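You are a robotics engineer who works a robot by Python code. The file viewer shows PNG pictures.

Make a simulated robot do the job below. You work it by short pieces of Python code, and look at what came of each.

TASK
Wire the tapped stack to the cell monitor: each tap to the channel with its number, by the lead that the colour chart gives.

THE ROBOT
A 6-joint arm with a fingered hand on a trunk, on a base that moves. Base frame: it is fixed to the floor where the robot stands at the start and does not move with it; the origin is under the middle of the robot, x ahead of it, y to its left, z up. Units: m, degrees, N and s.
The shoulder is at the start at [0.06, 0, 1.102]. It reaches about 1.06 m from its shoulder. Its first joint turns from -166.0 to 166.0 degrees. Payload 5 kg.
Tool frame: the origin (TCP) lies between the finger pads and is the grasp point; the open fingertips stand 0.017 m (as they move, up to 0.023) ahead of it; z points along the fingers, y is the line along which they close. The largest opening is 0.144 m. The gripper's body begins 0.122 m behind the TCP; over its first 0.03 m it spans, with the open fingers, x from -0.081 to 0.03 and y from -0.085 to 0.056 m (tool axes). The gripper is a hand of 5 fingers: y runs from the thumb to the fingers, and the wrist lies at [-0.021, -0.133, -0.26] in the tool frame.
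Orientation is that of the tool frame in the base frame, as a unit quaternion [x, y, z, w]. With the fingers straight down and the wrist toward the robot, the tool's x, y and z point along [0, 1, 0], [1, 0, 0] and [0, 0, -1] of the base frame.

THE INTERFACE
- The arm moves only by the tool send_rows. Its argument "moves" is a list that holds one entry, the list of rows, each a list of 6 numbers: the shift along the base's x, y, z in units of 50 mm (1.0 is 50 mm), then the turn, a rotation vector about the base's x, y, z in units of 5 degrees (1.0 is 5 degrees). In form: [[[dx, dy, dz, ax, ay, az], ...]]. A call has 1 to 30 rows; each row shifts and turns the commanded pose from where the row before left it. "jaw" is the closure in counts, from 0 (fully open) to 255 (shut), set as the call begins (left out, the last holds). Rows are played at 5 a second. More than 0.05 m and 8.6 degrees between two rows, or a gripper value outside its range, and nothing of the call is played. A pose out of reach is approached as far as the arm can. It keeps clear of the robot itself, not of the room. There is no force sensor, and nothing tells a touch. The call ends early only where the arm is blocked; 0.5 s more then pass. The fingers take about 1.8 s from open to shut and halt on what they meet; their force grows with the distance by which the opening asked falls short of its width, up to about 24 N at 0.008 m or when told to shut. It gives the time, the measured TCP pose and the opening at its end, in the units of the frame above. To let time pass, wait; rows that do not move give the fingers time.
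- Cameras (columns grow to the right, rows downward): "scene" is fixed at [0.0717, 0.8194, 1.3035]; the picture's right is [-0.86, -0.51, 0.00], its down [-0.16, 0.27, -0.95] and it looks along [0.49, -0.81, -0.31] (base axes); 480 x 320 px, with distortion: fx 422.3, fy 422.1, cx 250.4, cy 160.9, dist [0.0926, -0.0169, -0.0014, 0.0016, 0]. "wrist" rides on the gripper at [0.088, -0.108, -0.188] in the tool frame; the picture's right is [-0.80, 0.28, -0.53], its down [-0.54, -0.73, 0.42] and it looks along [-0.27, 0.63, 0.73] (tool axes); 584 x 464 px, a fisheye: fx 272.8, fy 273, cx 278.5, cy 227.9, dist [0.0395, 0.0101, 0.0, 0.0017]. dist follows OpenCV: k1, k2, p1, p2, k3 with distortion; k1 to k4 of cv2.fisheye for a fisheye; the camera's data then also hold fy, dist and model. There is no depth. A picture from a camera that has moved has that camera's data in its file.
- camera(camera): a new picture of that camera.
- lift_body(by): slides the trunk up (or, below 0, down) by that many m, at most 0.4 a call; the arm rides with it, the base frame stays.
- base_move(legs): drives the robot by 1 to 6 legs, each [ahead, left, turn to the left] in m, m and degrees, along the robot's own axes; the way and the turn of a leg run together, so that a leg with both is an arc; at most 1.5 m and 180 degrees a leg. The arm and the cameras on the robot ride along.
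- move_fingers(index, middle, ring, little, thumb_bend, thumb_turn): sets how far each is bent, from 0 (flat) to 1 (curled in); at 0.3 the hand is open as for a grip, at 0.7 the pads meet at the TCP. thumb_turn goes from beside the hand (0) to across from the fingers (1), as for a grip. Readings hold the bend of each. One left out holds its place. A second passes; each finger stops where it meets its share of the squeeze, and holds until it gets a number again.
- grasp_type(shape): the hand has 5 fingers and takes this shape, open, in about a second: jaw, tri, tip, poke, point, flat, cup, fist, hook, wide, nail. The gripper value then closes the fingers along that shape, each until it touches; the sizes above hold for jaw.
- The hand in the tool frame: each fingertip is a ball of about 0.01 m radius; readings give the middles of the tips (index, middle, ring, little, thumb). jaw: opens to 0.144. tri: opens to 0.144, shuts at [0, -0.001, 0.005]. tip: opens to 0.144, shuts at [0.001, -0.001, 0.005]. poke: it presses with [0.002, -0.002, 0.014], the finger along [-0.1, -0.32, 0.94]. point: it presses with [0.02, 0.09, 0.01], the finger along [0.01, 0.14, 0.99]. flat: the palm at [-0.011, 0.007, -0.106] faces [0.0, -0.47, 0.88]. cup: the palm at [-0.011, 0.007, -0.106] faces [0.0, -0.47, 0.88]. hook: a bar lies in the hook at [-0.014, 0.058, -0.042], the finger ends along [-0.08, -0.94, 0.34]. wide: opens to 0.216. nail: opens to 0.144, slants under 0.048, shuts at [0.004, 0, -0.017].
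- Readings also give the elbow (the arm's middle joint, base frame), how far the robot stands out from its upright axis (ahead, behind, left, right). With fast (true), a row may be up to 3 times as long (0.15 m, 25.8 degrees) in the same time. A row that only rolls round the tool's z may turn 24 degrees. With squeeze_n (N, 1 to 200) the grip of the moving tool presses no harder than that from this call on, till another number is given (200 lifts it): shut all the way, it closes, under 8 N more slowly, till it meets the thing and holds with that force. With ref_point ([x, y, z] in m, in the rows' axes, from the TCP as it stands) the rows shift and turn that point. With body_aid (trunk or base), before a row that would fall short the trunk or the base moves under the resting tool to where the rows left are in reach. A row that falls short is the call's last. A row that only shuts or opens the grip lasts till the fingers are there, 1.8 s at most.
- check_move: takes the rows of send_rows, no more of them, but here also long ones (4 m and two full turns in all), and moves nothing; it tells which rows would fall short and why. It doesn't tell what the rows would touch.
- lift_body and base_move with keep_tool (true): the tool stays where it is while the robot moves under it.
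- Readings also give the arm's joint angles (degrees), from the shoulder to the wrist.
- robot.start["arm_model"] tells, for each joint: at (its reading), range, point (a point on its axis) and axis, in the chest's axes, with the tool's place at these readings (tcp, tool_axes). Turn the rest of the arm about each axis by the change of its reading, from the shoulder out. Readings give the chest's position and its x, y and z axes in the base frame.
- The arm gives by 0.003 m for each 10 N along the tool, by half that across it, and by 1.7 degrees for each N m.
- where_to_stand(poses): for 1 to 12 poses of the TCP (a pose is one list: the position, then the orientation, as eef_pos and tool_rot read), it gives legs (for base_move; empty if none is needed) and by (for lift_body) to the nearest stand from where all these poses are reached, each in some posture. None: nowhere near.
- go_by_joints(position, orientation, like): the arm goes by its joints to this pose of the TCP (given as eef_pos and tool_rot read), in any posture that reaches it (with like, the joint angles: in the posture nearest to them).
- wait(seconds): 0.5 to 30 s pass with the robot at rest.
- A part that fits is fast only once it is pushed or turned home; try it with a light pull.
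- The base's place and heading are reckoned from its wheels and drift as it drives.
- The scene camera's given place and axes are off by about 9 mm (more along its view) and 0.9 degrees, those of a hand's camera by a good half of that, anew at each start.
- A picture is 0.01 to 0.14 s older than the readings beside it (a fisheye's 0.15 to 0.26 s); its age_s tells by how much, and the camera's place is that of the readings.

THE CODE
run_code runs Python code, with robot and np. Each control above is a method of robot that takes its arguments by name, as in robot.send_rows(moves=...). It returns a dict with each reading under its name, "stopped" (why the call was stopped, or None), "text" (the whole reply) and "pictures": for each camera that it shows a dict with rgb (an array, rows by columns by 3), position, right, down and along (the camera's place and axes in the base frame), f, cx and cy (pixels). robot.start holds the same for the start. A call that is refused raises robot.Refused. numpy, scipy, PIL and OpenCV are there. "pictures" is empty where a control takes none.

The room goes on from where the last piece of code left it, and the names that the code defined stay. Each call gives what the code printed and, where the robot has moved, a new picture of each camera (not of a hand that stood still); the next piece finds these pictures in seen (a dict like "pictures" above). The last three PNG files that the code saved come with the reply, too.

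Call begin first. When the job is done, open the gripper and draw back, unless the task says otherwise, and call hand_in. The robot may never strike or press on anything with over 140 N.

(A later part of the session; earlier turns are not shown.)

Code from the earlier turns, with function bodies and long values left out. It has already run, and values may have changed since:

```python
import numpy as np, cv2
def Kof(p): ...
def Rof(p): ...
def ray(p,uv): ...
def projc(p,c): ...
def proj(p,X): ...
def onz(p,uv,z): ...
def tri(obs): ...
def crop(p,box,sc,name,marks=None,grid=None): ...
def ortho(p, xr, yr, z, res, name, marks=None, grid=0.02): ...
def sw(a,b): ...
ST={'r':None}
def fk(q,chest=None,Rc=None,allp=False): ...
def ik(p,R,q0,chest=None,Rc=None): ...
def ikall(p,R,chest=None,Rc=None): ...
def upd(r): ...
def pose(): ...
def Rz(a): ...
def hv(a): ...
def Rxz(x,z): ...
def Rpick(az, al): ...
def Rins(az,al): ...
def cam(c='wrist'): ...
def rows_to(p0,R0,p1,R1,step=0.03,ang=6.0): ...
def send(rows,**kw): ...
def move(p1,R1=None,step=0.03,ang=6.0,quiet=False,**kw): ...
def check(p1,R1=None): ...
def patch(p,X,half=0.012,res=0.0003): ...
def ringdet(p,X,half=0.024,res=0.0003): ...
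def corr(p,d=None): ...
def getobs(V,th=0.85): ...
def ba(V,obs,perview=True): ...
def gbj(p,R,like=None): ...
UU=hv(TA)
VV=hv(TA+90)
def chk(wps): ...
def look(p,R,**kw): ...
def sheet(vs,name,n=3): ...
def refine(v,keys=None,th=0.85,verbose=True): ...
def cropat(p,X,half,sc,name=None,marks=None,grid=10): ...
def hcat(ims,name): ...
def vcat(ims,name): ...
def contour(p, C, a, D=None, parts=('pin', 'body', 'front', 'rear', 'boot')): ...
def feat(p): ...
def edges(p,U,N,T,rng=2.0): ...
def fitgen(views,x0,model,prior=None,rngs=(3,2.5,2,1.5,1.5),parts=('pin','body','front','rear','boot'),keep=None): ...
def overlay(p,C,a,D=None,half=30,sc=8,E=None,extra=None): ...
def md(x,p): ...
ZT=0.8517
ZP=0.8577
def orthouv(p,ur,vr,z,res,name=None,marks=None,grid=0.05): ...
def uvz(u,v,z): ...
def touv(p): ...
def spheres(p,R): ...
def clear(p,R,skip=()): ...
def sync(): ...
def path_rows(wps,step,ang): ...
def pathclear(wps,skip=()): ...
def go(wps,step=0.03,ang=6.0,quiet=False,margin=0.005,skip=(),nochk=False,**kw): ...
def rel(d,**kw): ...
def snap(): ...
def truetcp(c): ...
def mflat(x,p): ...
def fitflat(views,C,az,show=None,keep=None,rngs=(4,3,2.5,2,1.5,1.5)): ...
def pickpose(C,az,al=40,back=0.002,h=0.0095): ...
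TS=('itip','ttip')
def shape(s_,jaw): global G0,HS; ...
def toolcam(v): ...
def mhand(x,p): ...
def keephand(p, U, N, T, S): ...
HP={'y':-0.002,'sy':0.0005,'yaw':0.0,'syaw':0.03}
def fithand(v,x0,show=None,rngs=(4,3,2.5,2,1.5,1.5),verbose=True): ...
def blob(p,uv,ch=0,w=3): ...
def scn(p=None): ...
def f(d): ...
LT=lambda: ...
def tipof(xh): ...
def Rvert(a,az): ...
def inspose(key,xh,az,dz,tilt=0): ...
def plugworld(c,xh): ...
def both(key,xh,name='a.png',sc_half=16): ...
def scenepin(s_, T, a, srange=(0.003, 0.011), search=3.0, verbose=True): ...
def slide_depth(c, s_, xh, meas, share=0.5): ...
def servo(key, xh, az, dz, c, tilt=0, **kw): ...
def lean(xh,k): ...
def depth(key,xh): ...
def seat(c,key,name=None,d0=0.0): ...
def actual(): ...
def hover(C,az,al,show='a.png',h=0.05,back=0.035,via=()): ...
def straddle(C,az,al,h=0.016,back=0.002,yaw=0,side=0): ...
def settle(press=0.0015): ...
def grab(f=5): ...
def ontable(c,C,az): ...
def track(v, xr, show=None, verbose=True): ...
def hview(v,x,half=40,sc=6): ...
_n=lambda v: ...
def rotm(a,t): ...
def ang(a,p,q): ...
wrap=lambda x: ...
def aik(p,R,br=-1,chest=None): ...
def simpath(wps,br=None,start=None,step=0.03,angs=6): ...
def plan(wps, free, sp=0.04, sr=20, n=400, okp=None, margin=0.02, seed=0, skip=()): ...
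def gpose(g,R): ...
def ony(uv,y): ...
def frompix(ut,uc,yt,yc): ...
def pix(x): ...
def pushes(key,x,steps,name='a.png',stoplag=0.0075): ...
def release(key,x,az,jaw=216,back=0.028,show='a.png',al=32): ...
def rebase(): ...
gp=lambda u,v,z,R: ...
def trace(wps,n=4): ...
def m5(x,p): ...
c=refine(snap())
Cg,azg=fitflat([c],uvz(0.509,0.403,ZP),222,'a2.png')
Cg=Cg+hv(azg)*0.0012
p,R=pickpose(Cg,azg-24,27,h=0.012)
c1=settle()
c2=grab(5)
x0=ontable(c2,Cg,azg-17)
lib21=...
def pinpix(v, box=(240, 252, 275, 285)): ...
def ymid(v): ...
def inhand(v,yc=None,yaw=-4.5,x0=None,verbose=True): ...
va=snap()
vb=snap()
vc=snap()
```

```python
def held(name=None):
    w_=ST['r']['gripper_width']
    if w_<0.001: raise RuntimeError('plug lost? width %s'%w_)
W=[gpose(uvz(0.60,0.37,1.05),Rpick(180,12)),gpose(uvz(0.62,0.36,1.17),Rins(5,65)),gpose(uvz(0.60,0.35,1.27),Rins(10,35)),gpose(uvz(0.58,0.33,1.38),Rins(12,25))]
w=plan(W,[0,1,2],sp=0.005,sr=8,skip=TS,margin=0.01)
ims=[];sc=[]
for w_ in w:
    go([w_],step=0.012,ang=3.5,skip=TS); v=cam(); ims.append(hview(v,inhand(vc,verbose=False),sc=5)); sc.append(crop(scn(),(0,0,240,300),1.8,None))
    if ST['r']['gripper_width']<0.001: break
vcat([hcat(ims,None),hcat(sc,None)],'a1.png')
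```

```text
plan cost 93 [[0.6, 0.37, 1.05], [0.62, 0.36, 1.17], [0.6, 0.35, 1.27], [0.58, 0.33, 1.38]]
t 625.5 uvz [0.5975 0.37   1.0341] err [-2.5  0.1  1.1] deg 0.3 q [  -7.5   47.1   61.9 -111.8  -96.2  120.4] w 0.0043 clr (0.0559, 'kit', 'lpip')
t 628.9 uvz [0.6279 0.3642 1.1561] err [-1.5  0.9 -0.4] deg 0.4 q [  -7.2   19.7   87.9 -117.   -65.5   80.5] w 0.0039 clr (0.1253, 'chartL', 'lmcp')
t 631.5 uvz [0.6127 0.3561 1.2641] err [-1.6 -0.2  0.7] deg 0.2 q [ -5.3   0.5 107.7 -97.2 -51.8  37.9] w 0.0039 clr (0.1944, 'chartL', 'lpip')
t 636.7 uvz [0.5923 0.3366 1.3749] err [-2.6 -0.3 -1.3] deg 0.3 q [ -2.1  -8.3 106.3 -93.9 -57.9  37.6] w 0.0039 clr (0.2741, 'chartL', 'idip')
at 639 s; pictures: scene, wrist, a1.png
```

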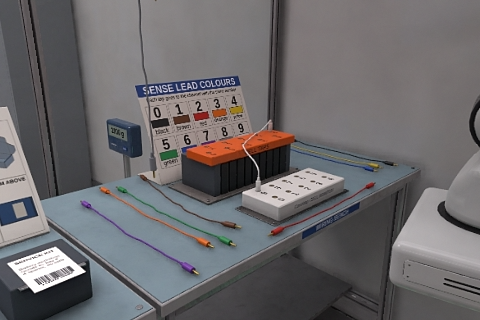

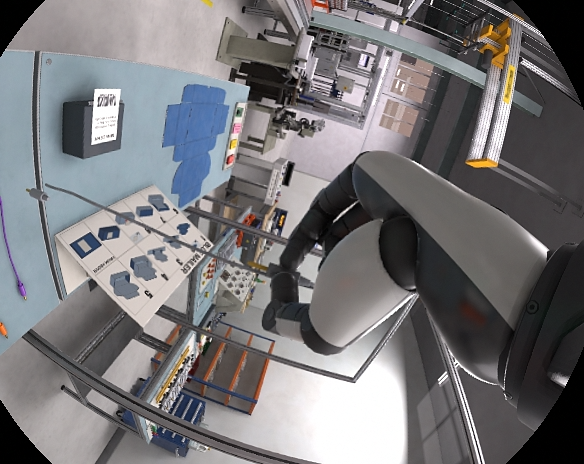

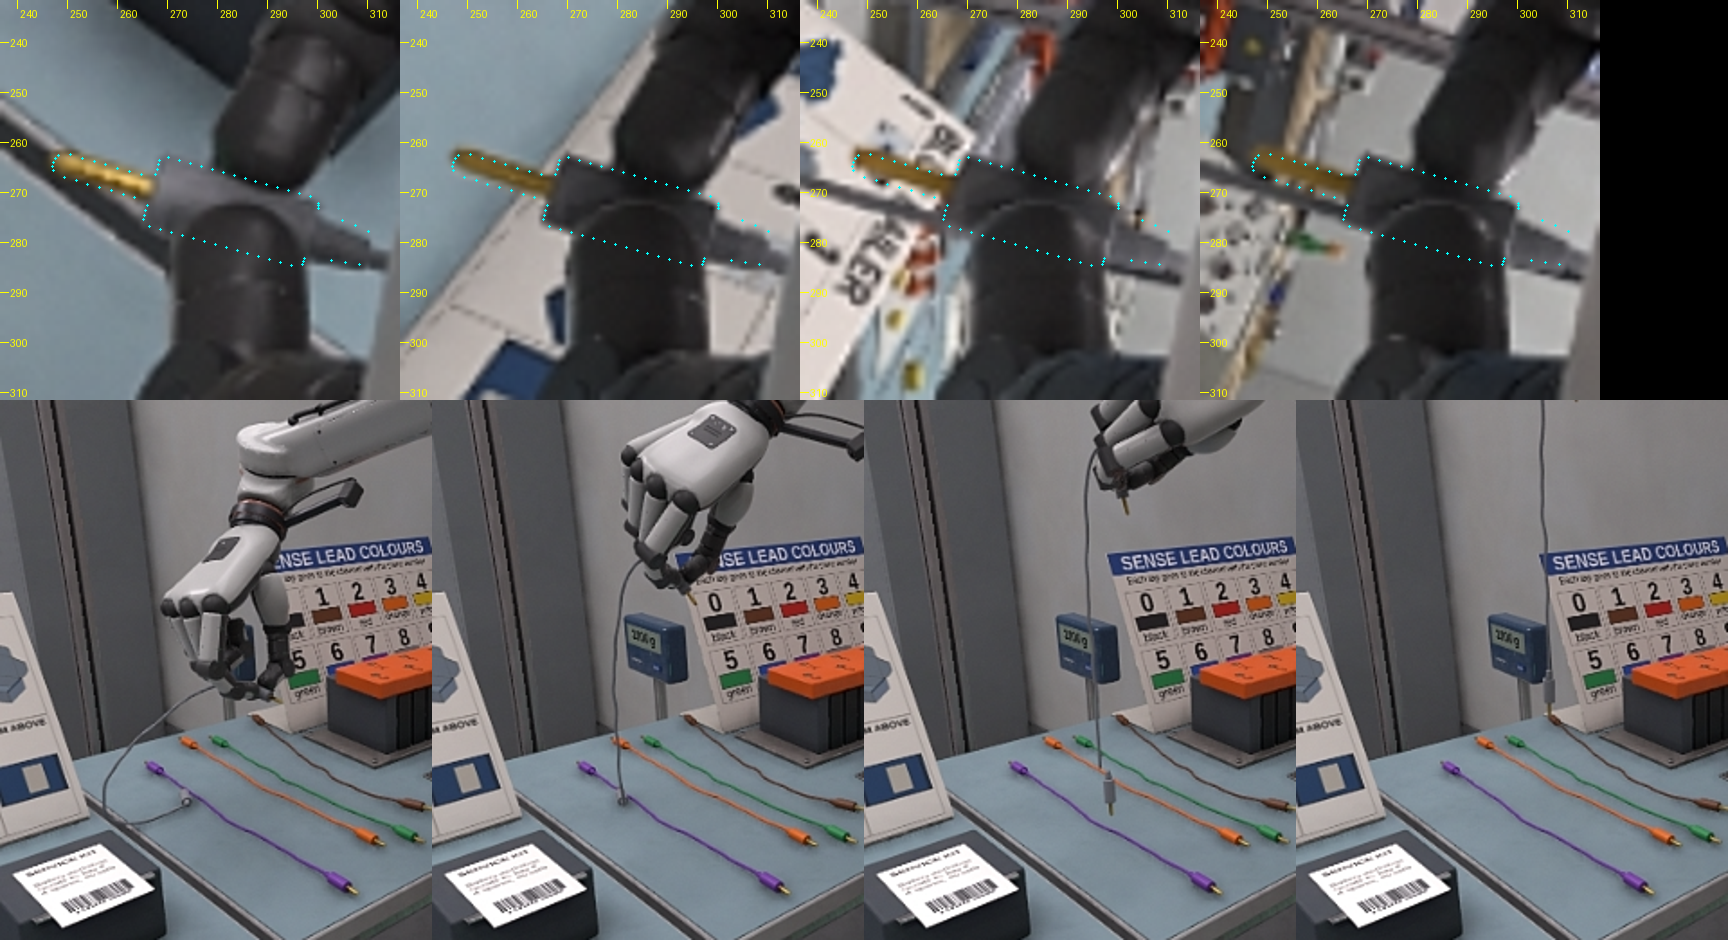

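```python
xg=inhand(vc,verbose=False)
W=[gpose(uvz(0.55,0.05,1.43),Rins(-10,25)),gpose(uvz(0.52,-0.25,1.36),Rins(-40,25)),gpose(uvz(0.50,-0.335,1.26),Rins(-48,25))]
w=plan(W,[0,1],sp=0.005,sr=8)
go(w,step=0.014,ang=3.5); held(); upd(robot.wait(seconds=2)); a_=scn(); ca=corr(cam())
W=[gpose(uvz(0.505,-0.33,1.21),Rins(-48,25)),gpose(uvz(0.60,-0.27,1.14),Rins(-50,24)),gpose(uvz(0.715,-0.195,1.07),Rins(-50,23))]
go(W,step=0.01,ang=3); held(); c=refine(snap()); b_=scn()
hcat([crop(a_,(230,20,430,220),4.5,None,marks=proj(a_,np.array([uvz(0.534,-0.36,ZT),uvz(0.534,-0.36,ZT+0.04)]))),crop(b_,(230,20,430,220),4.5,None)],'s1.png'); hview(c,xg,sc=8).save('a1.png')
```

```text
plan cost 67 [[0.55, 0.05, 1.43], [0.52, -0.25, 1.36], [0.5, -0.33, 1.26]]
t 656.3 uvz [ 0.5131 -0.3431  1.2569] err [-0.5  1.1  0.7] deg 0.4 q [ 73.5  -6.4 121.6 -79.7 -70.6  16.6] w 0.0039 clr (0.2354, 'wall', 'tip_j')
t 667.3 uvz [ 0.7269 -0.2043  1.0679] err [-1.7  0.7  1.1] deg 0.5 q [ 38.   20.2 121.2 -31.8 -45.8 -37. ] w 0.0049 clr (0.0815, 'cover', 'itip')
refine 5 rms 0.07 [ 0.6 -0.5 -0.5] [-0.07  0.05 -0.08]
at 668 s; pictures: scene, wrist, s1.png, a1.png
```

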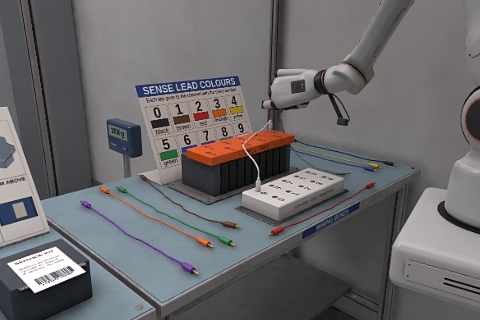

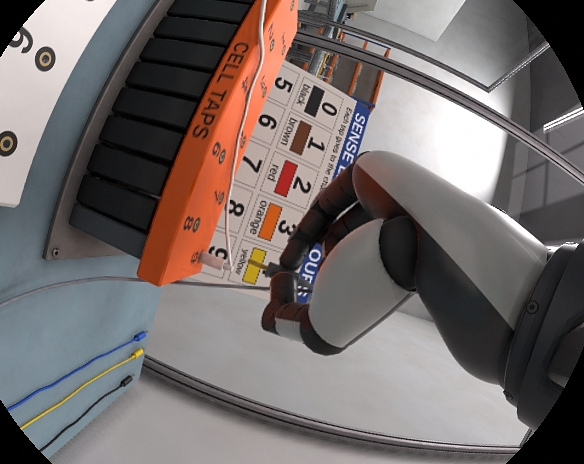

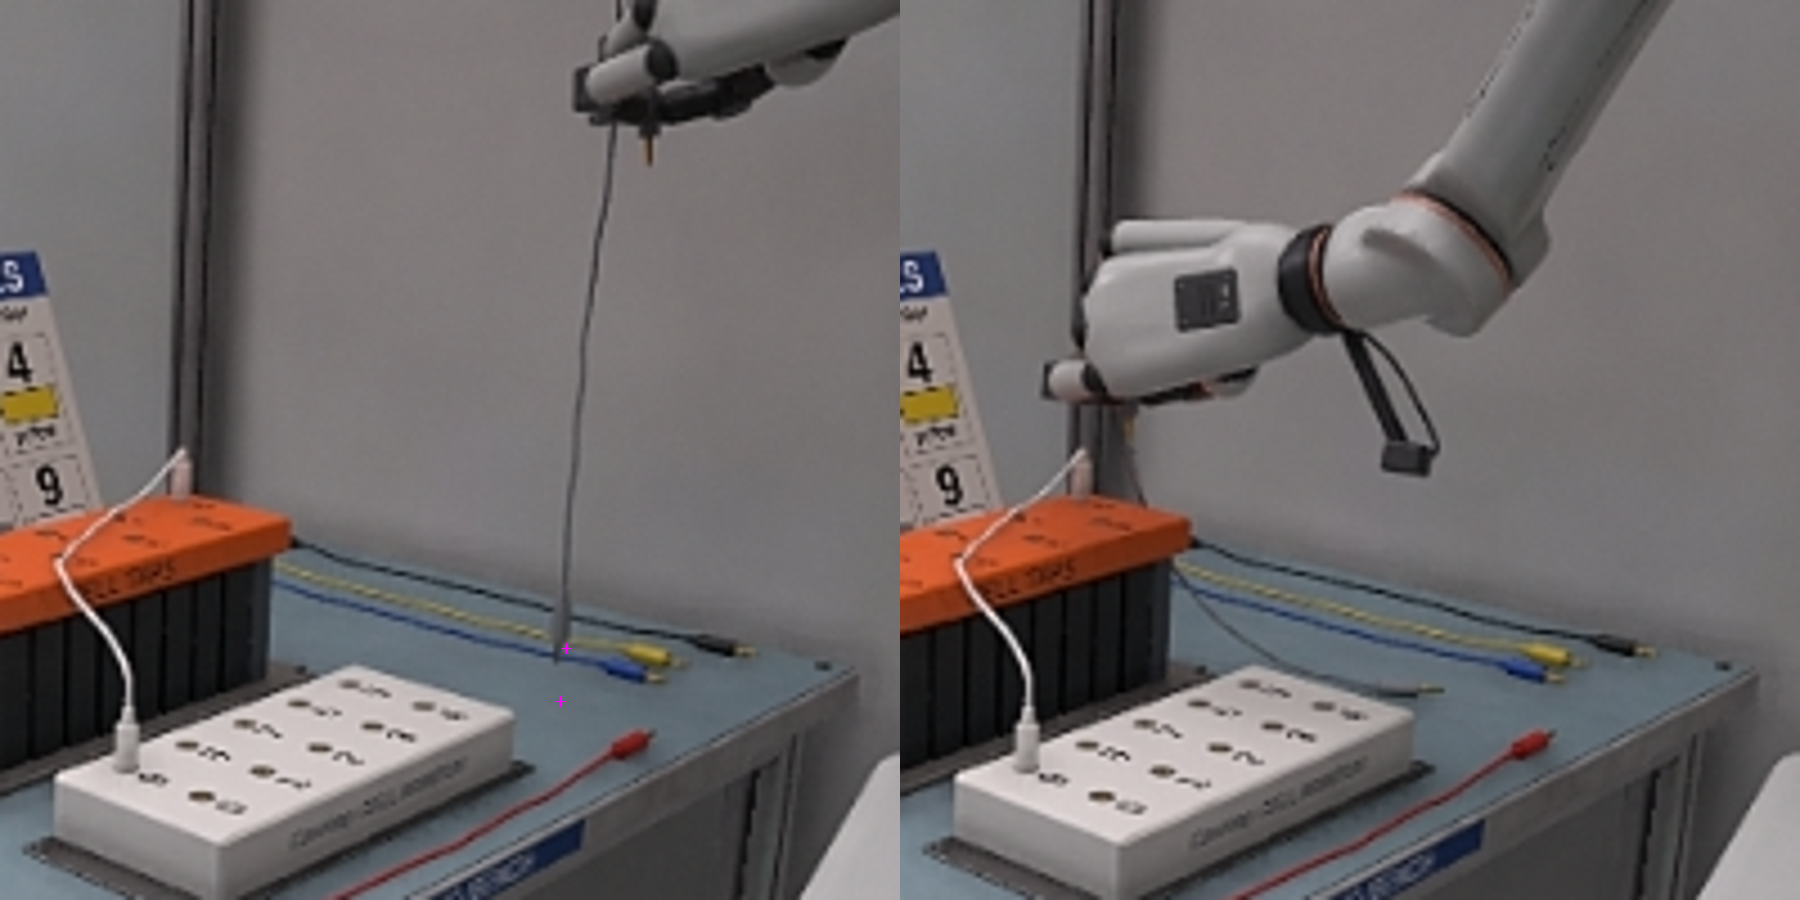

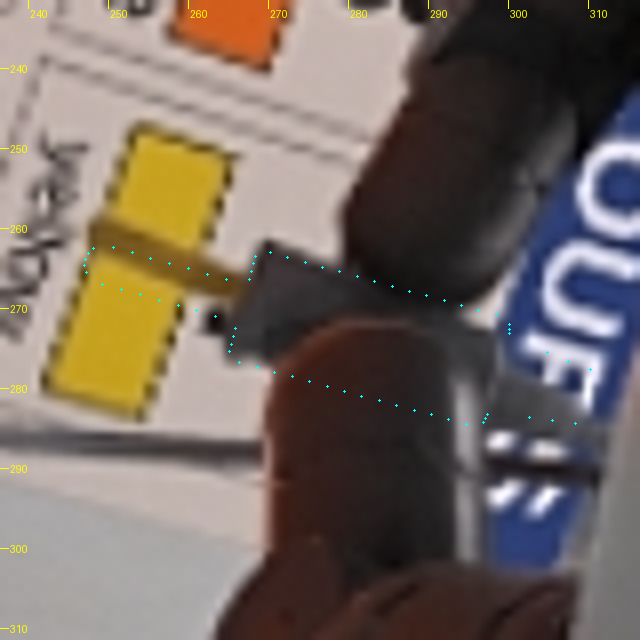

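```python
def sceneavg(x,moves,show='s1.png',srange=(0.003,0.012)):
    ks=[];ims=[]
    for d in moves:
        if np.any(d): rel(d,quiet=True,step=0.008,skip=TS)
        c=refine(snap(),verbose=False); s_=scn(); T,a=plugworld(c,x)
        U,n,sm=scenepin(s_,T,a,srange); w=_n(T-c['position']); P=T-a*sm
        k=((U-proj(s_,P))@n)/((proj(s_,P+w*0.001)-proj(s_,P))@n); ks.append(k)
        ims.append(cropat(s_,T,10,16,None,marks=proj(s_,np.array([T,T-a*0.017])),grid=5))
    print('depth corrections mm',np.round(ks,1),'mean %.1f'%np.mean(ks)); hcat(ims,show); return c,ks
print(ymid(c))
x1=frompix((247.8,259.6),(282.5,273.2),-0.0018,-0.0026)
c,ks=sceneavg(x1,[np.zeros(3),VV*0.0012+UU*0.0,VV*0.0012,UU*0.001,UU*0.001])
hview(c,x1,sc=8).save('a1.png')
```

```text
-0.003150000000000001
plug C [  5.7  -2.6 -10.7] alpha 22.4 yaw 1.5 tip [34.3 -1.8  1. ] len 31.5
scene pin offset px: colour -0.00 (5.3) lum -0.40 (1.7)
scene pin offset px: colour 0.10 (5.4) lum 0.20 (-2.4)
scene pin offset px: colour 0.10 (5.7) lum 0.30 (-2.3)
scene pin offset px: colour -0.20 (5.5) lum -1.20 (-1.7)
scene pin offset px: colour -0.00 (5.7) lum -1.00 (-2.0)
depth corrections mm [-0.  -0.5 -0.5  0.9 -0. ] mean 0.0
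at 672 s; pictures: scene, wrist, s1.png, a1.png
```

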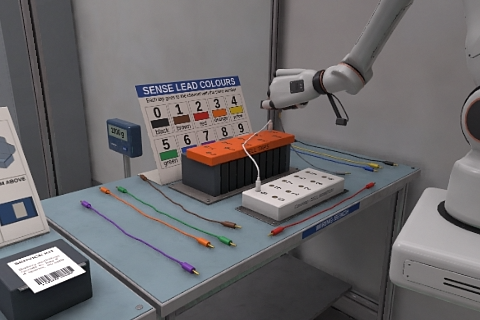

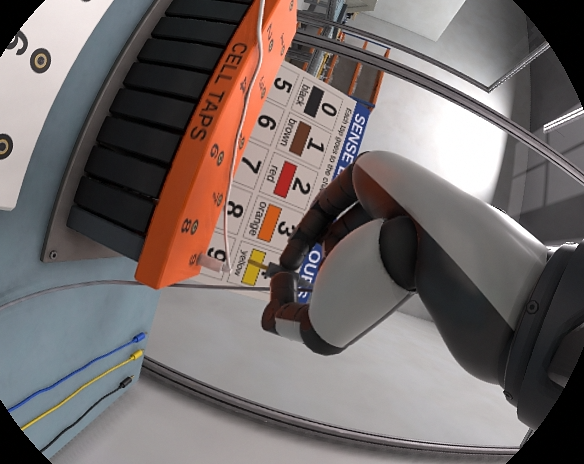

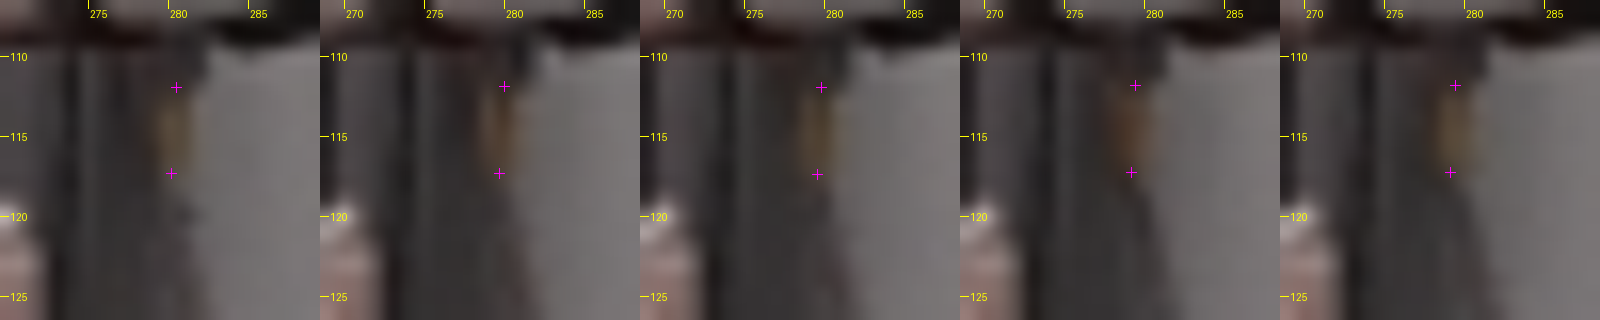

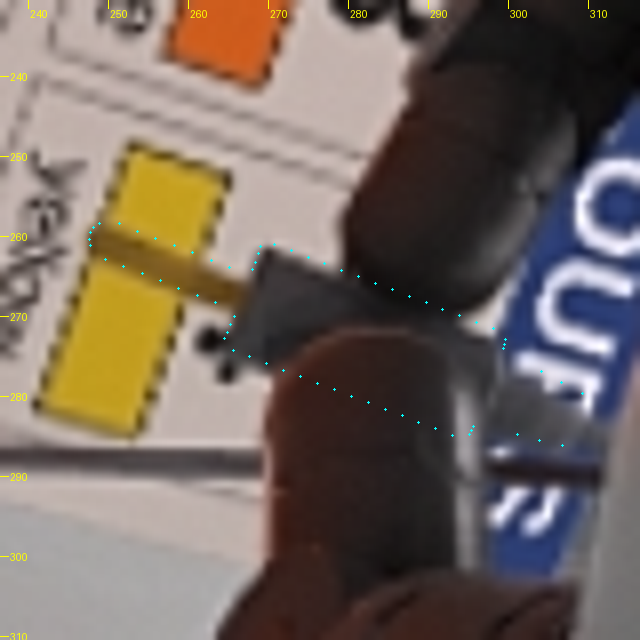

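```python
x1=frompix((247.8,260.2),(282.5,273.6),-0.0020,-0.0027)
servo('T8',x1,-50,0.016,c,step=0.008,skip=TS); c,s_=both('T8',x1,'a1.png')
servo('T8',x1,-50,0.006,c,step=0.005,skip=TS); c,s_=both('T8',x1,'a2.png')
```

```text
plug C [  5.4  -2.7 -10.4] alpha 22.7 yaw 1.3 tip [33.9 -2.   1.6] len 31.5
t 674.0 uvz [ 0.7397 -0.1925  1.0237] err [-1.  -0.4 -0.9] deg 0.4 q [ 35.7  26.4 120.3 -23.  -49.6 -44.1] w 0.0048 clr (0.0396, 'cover', 'idip')
refine 2 rms 0.01 [ 0.3 -0.8 -1. ] [ 0.02 -0.05  0.14]
tip-socket uvz mm [ 0.94  0.25 14.36] tilt uv deg [ 0.2 -0.1] w 0.0048
t 675.3 uvz [ 0.7402 -0.1928  1.0171] err [ 0.3 -0.8  0.9] deg 0.4 q [ 35.8  27.5 120.3 -22.2 -50.8 -44.6] w 0.0048 clr (0.0312, 'cover', 'idip')
refine 2 rms 0.01 [ 0.2 -0.1 -0.8] [ 0.03 -0.03  0.01]
tip-socket uvz mm [ 0.1  -0.32  5.95] tilt uv deg [ 0.2 -0.1] w 0.0048
at 676 s; pictures: scene, wrist, a1.png, a2.png
```

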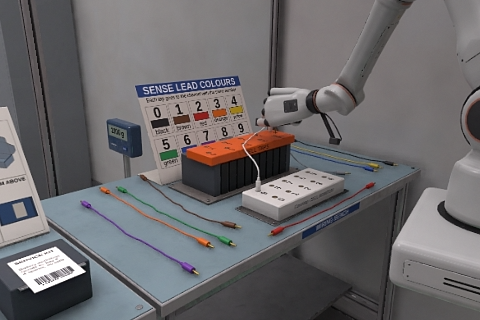

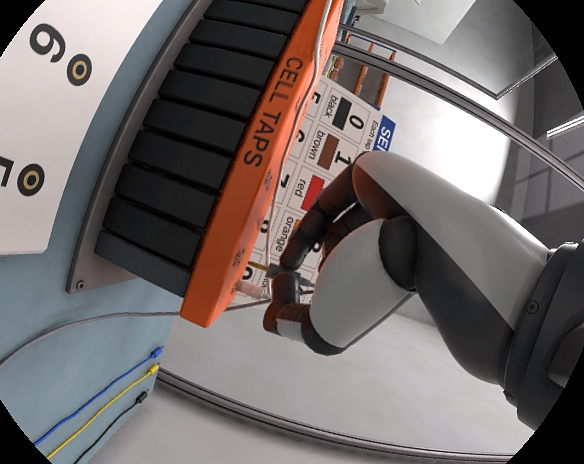

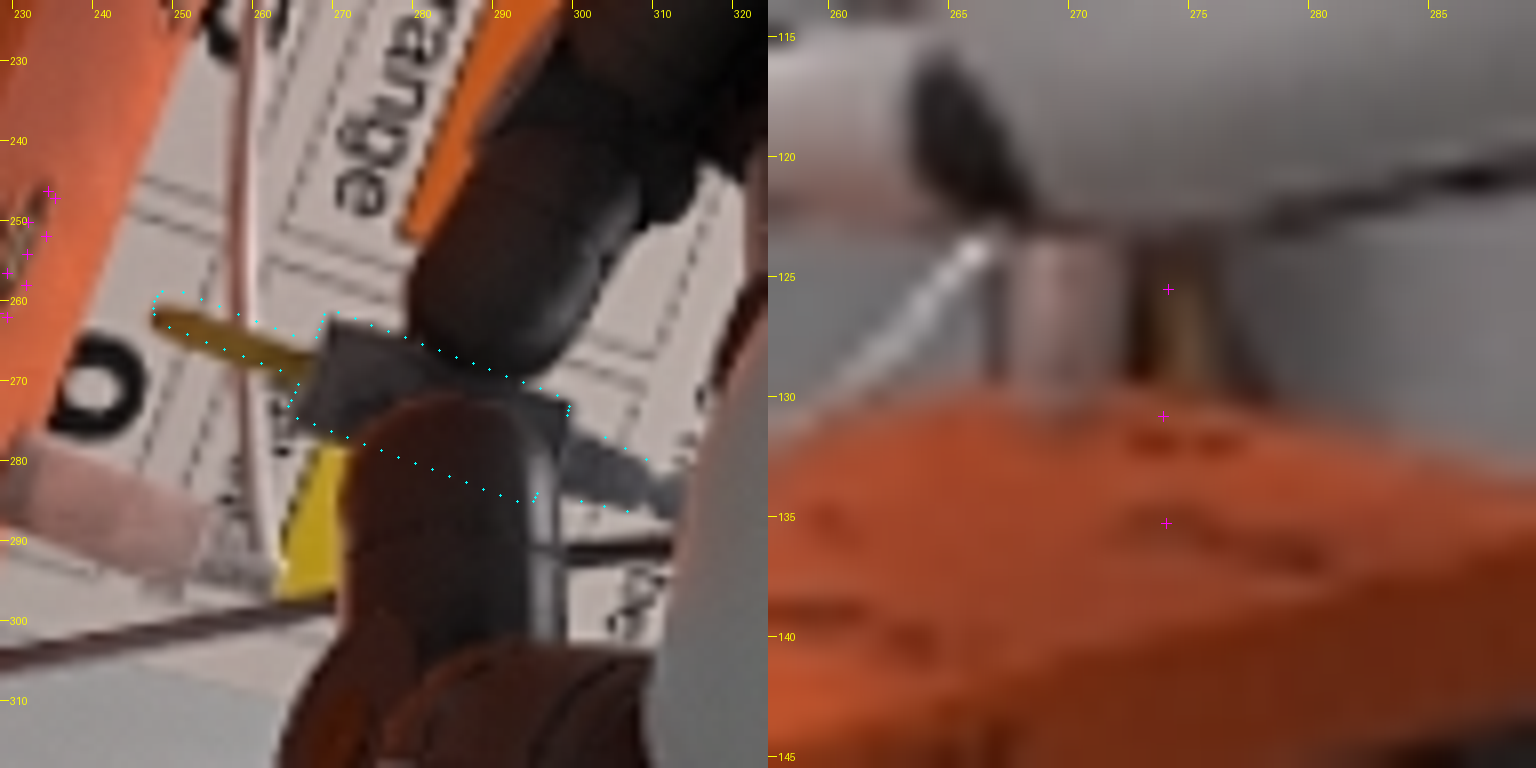

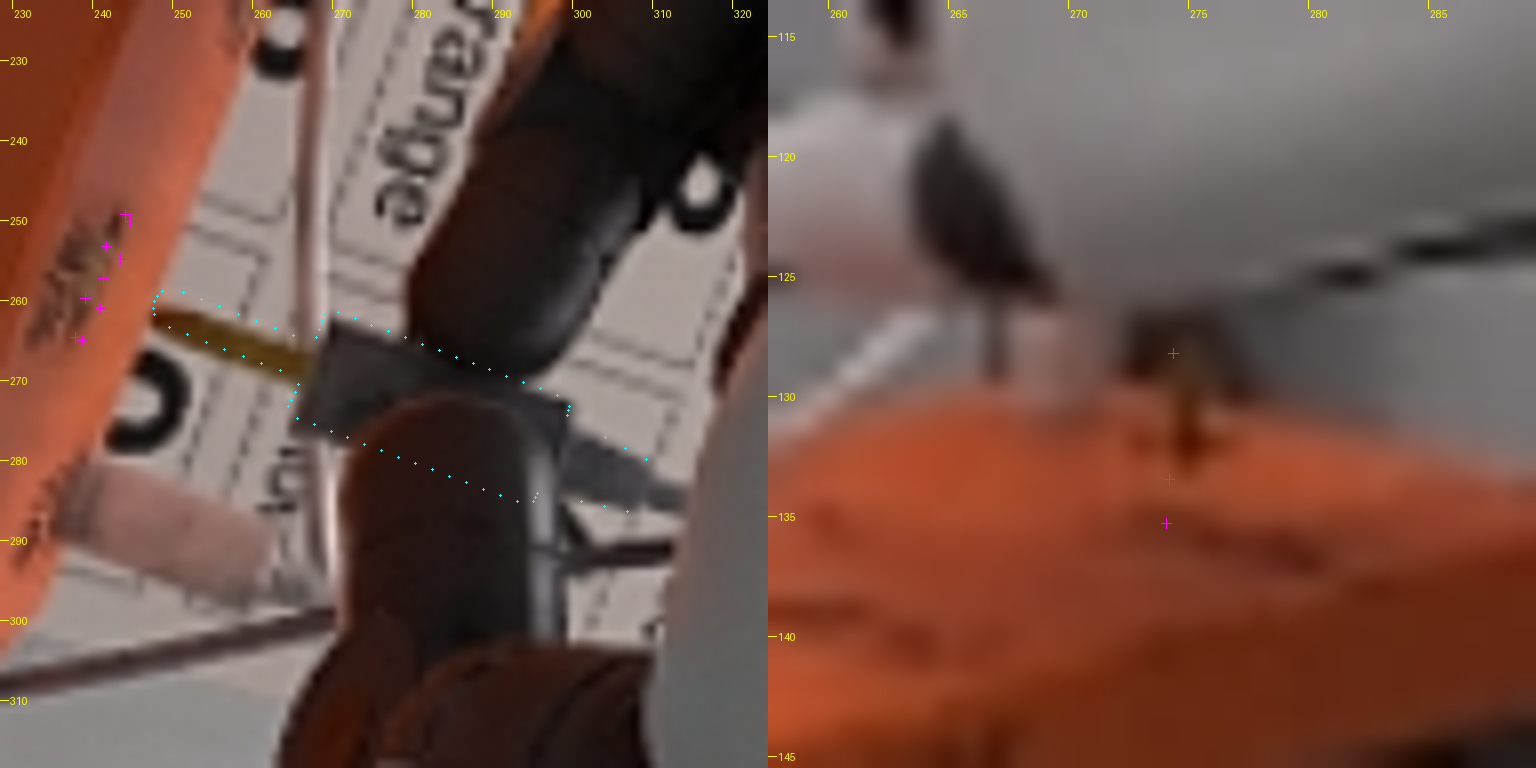

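```python
x1=frompix((247.3,262.2),(282.8,274.3),-0.0040,-0.0031)
T,a=plugworld(c,x1); scenepin(s_,T,a,(0.002,0.008))
servo('T8',x1,-50,0.003,c,step=0.004,skip=TS); c,s_=both('T8',x1,'a1.png')
pushes('T8',x1,[0.004,0.003,0.003],'a2.png')
```

```text
plug C [  5.   -3.1 -10.3] alpha 22.2 yaw -1.6 tip [33.6 -4.   1.4] len 31.6
scene pin offset px: colour -1.90 (1.9) lum -1.00 (3.2)
t 676.6 uvz [ 0.7396 -0.192   1.0137] err [-0.2 -0.4  0.6] deg 0.7 q [ 36.2  28.6 120.6 -20.3 -54.3 -42.7] w 0.0042 clr (0.0289, 'cover', 'tip_j')
refine 2 rms 0.01 [-0.7 -1.7 -0.2] [ 0.11 -0.04  0.01]
tip-socket uvz mm [-0.21 -0.13  3.33] tilt uv deg [-0.1  0.1] w 0.0046
cmd [ 0.3 -0.  -0.7] read [-0.2 -0.7 -0.4] cam [ 0.5  0.7 -0.5] 0.0046
cmd [ 0.3 -0.  -3.7] read [ 1.5 -0.3 -3.7] cam [ 0.7  0.7 -2.5] 0.0039
cmd [ 0.3 -0.  -6.7] read [ 1.1  0.3 -7.2] cam [ 1.3  0.1 -6.3] 0.0041
at 681 s; pictures: scene, wrist, a1.png, a2.png
```

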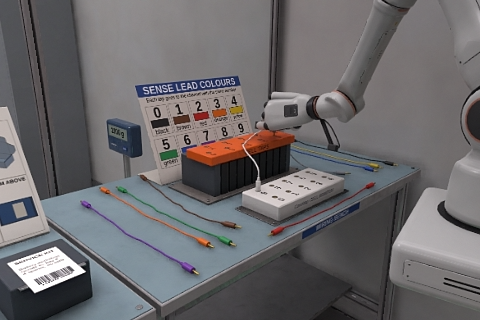

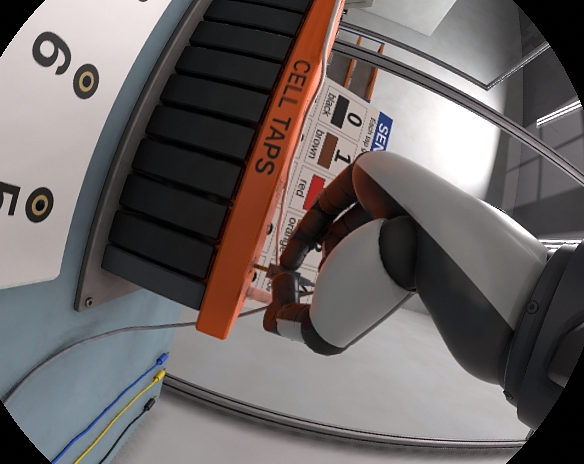

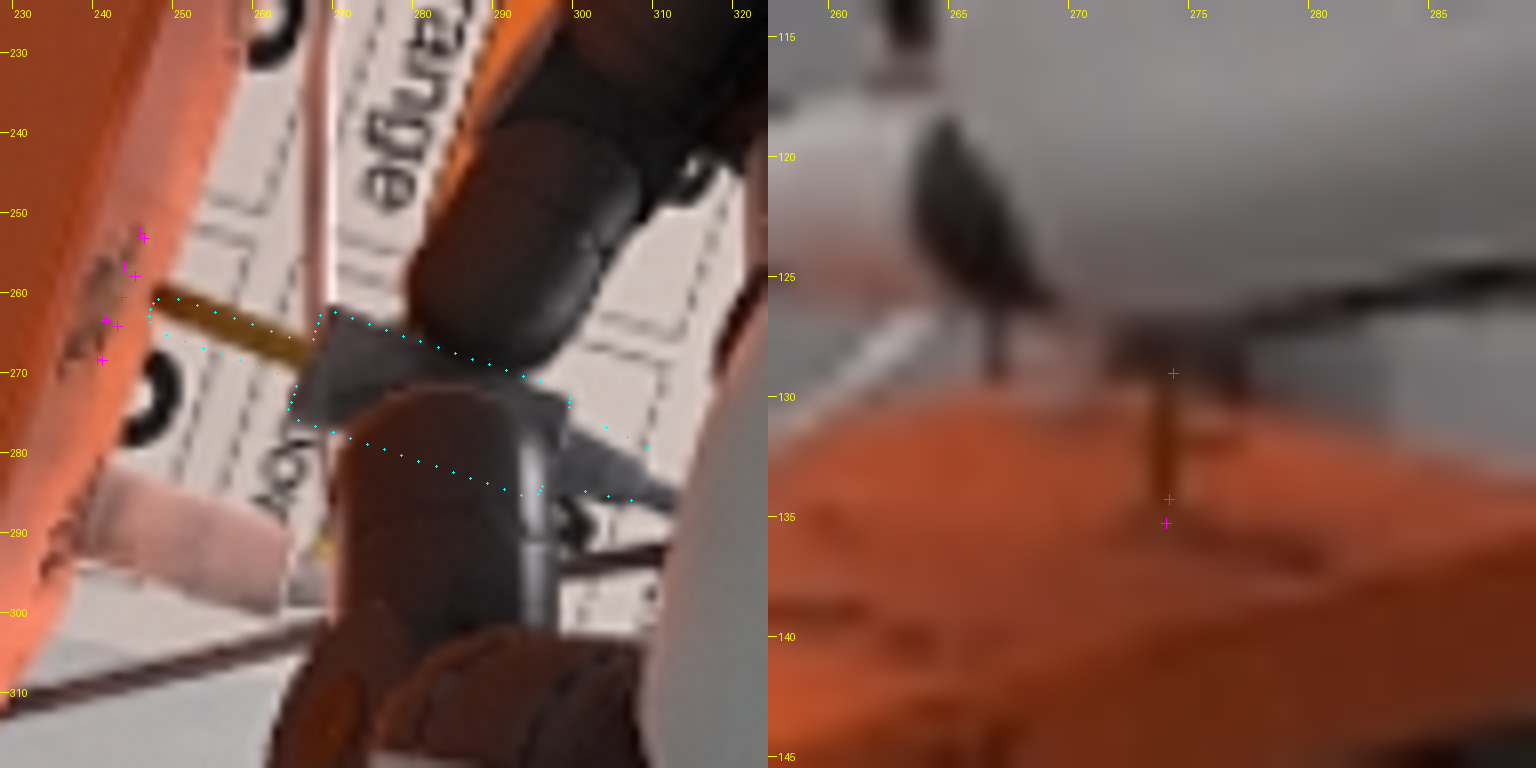

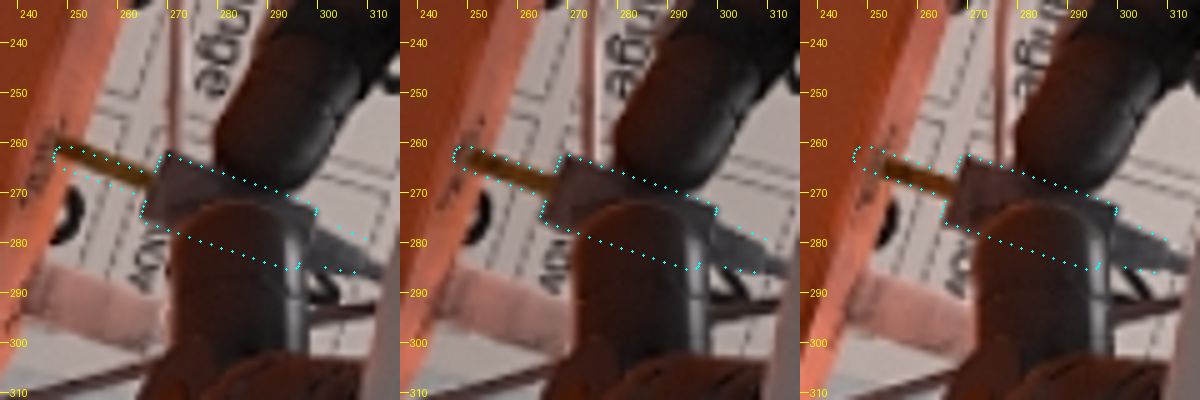

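```python
lib22=r'''
def home(key,x,name='h1.png',target=-0.0205,maxlag=0.0085):
    ims=[]
    for i in range(9):
        rel([0,0,-(0.004 if i<2 else 0.0025)],step=0.0015,skip=TS,nochk=True,margin=-0.015,quiet=True)
        c,z,zc=depth(key,x)
        if i>0: ims.append(hview(c,x,half=36,sc=4))
        if z<target or z-zc>maxlag or (z<-0.0178 and z-zc>0.0055): break
    hcat(ims[-6:],name); return z
'''
open('lib22.py','w').write(lib22); exec(lib22)
home('T8',x1)
c=release('T8',x1,-50,show='r1.png'); crop(scn(),(200,60,400,220),6,'s1.png')
```

```text
cmd [  0.3  -0.  -10.7] read [ -0.5  -0.3 -11.4] cam [  0.8  -1.  -10.4] 0.0045
cmd [  0.3  -0.  -14.7] read [ -0.2  -0.3 -11.2] cam [  0.8  -1.4 -10.4] 0.0032
cmd [  0.3  -0.  -17.2] read [ -0.   -0.  -11.7] cam [  0.   -0.5 -12.1] 0.0031
cmd [  0.3  -0.  -19.7] read [ -0.6  -0.9 -14.5] cam [  1.4  -0.6 -14.9] 0.0031
cmd [  0.3  -0.  -22.2] read [  0.4   1.  -14.2] cam [  1.  -1. -15.] 0.0029
cmd [  0.3  -0.  -24.7] read [  0.6  -0.6 -19.4] cam [  0.6  -0.4 -19.5] 0.003
cmd [  0.3  -0.  -27.2] read [  0.6  -0.6 -19.6] cam [  1.1  -0.3 -19.1] 0.0032
cmd [  0.3  -0.  -27.2] read [  0.6  -0.6 -19.6] cam [  1.1  -0.3 -19.1] 0.0032
t 697.0 uvz [ 0.7126 -0.1715  1.0312] err [-0.2 -0.2  1.5] deg 0.4 q [ 35.6  19.7 122.4 -37.9 -39.5 -29.1] w 0.0223 clr (0.0344, 'cover', 'idip')
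refine 6 rms 0.11 [-0.9 -0.2 -1. ] [-0.03  0.16 -0.02]
T8 gap mm -0.3 res 0.21
at 698 s; pictures: scene, wrist, h1.png, r1.png, s1.png
```

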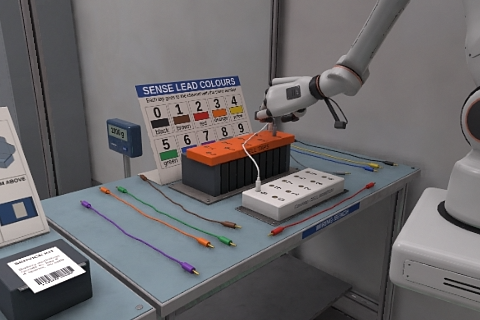

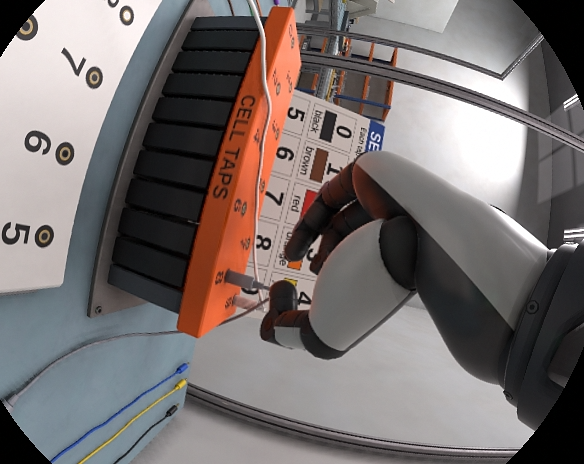

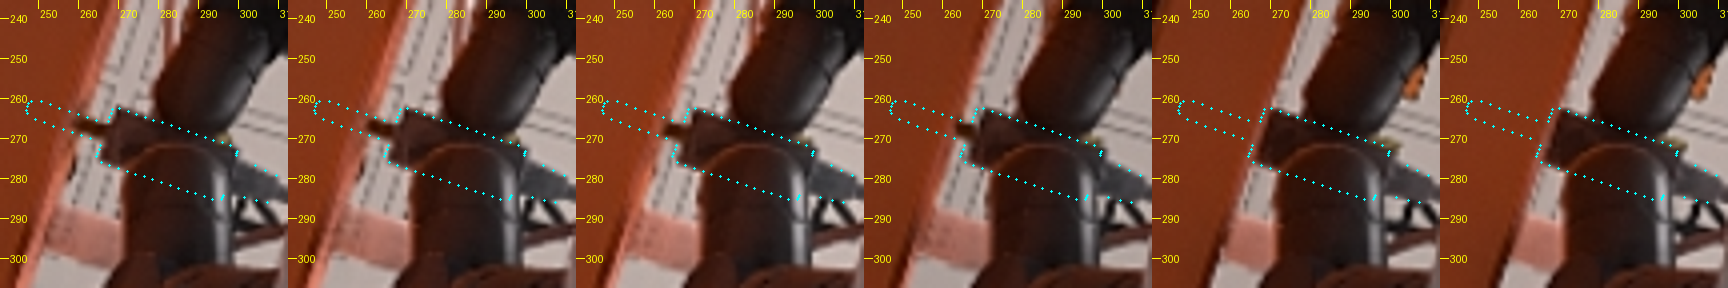

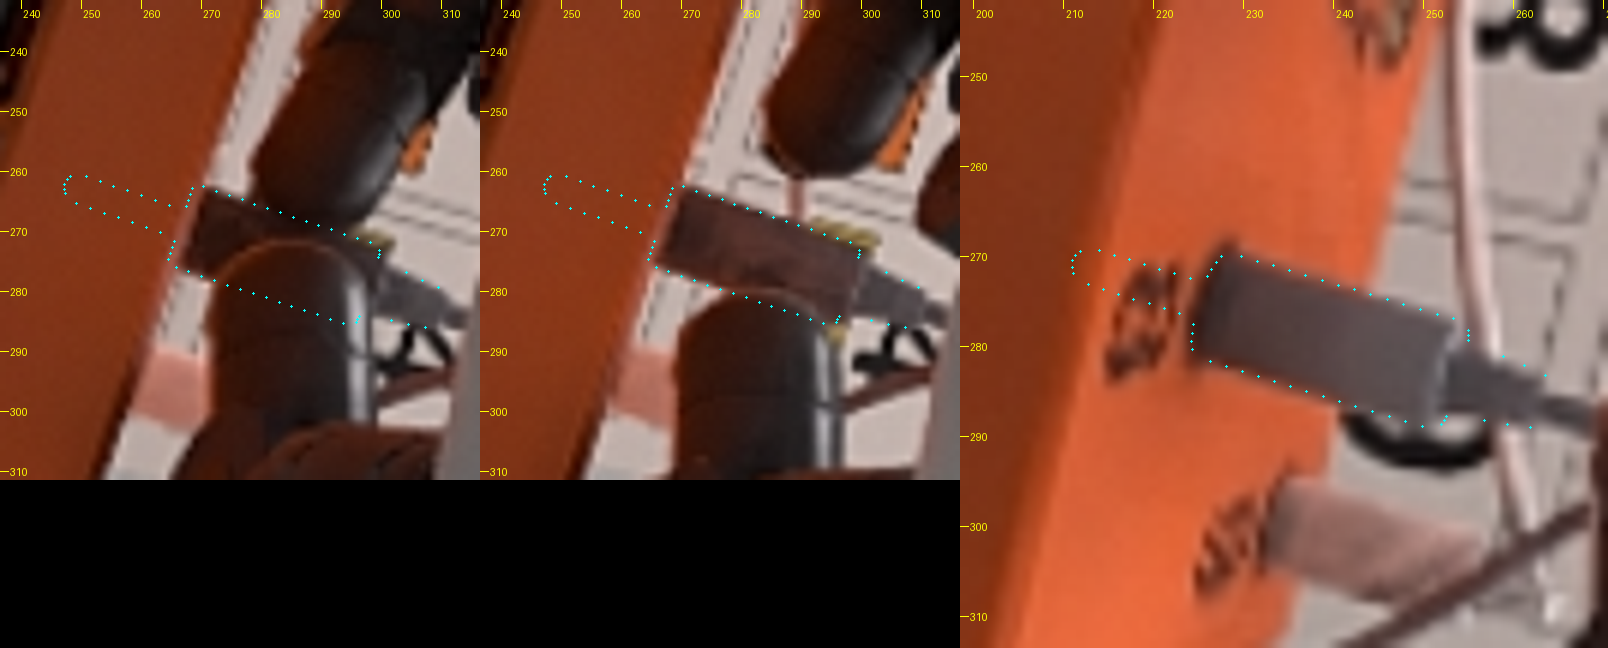

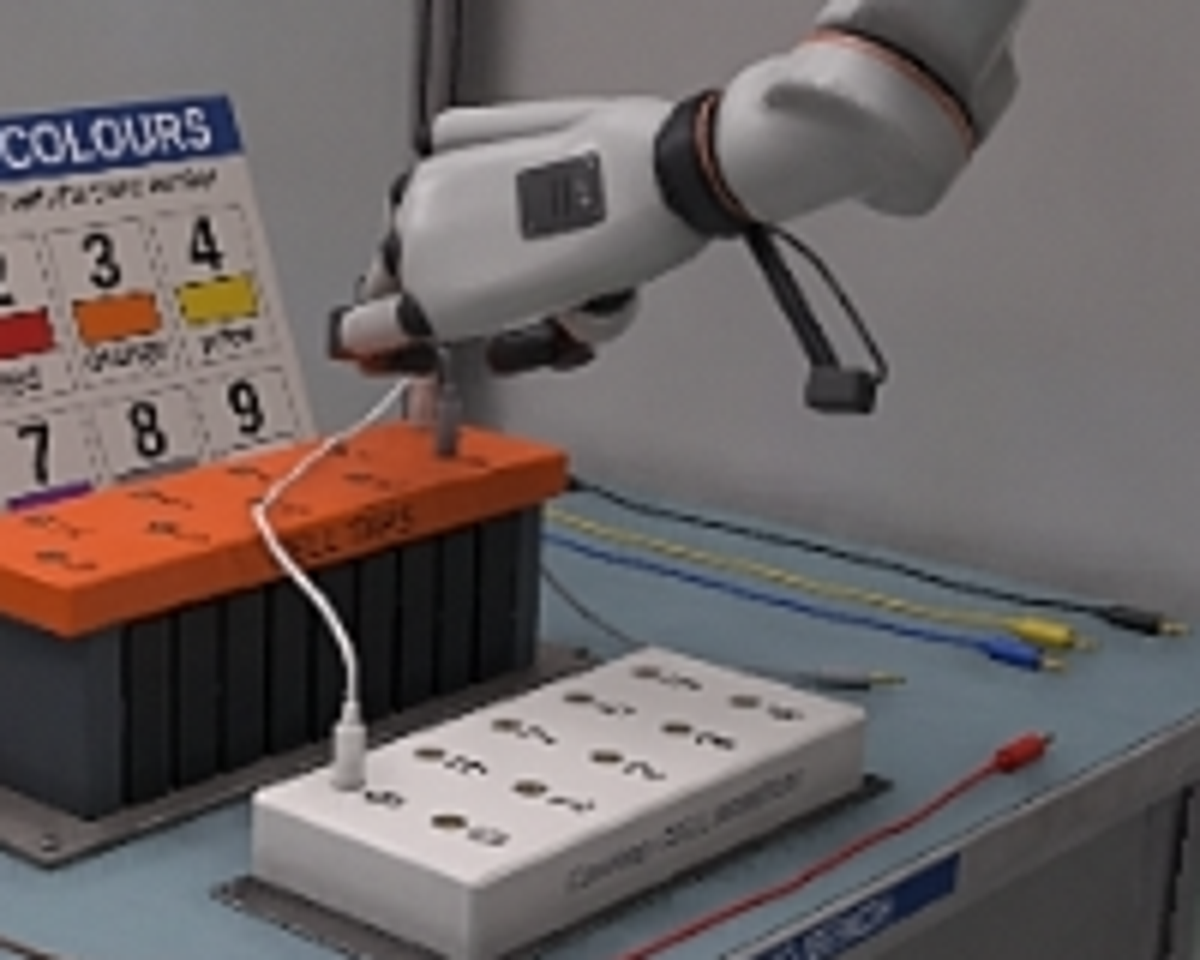

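```python
go([gpose(uvz(0.66,-0.15,1.07),Rins(-45,35)),gpose(uvz(0.58,-0.25,1.08),Rins(-25,60)),gpose(uvz(0.56,-0.34,1.0),Rpick(165,0))],step=0.03)
c=refine(snap()); rebase()
orthouv(c,(0.42,0.85),(-0.58,-0.15),ZP,0.0005,'t1.png',grid=0.02)
```

```text
t 701.5 uvz [ 0.5666 -0.3427  0.9843] err [ 2.2 -3.7  0.9] deg 0.2 q [  56.3   55.5   52.7 -111.9 -120.2   86.8] w 0.0223 clr (0.0583, 'cover', 'itip')
refine 8 rms 0.04 [ 0.6 -1.1 -0.1] [-0.08  0.05  0.05]
at 702 s; pictures: scene, wrist, t1.png
```

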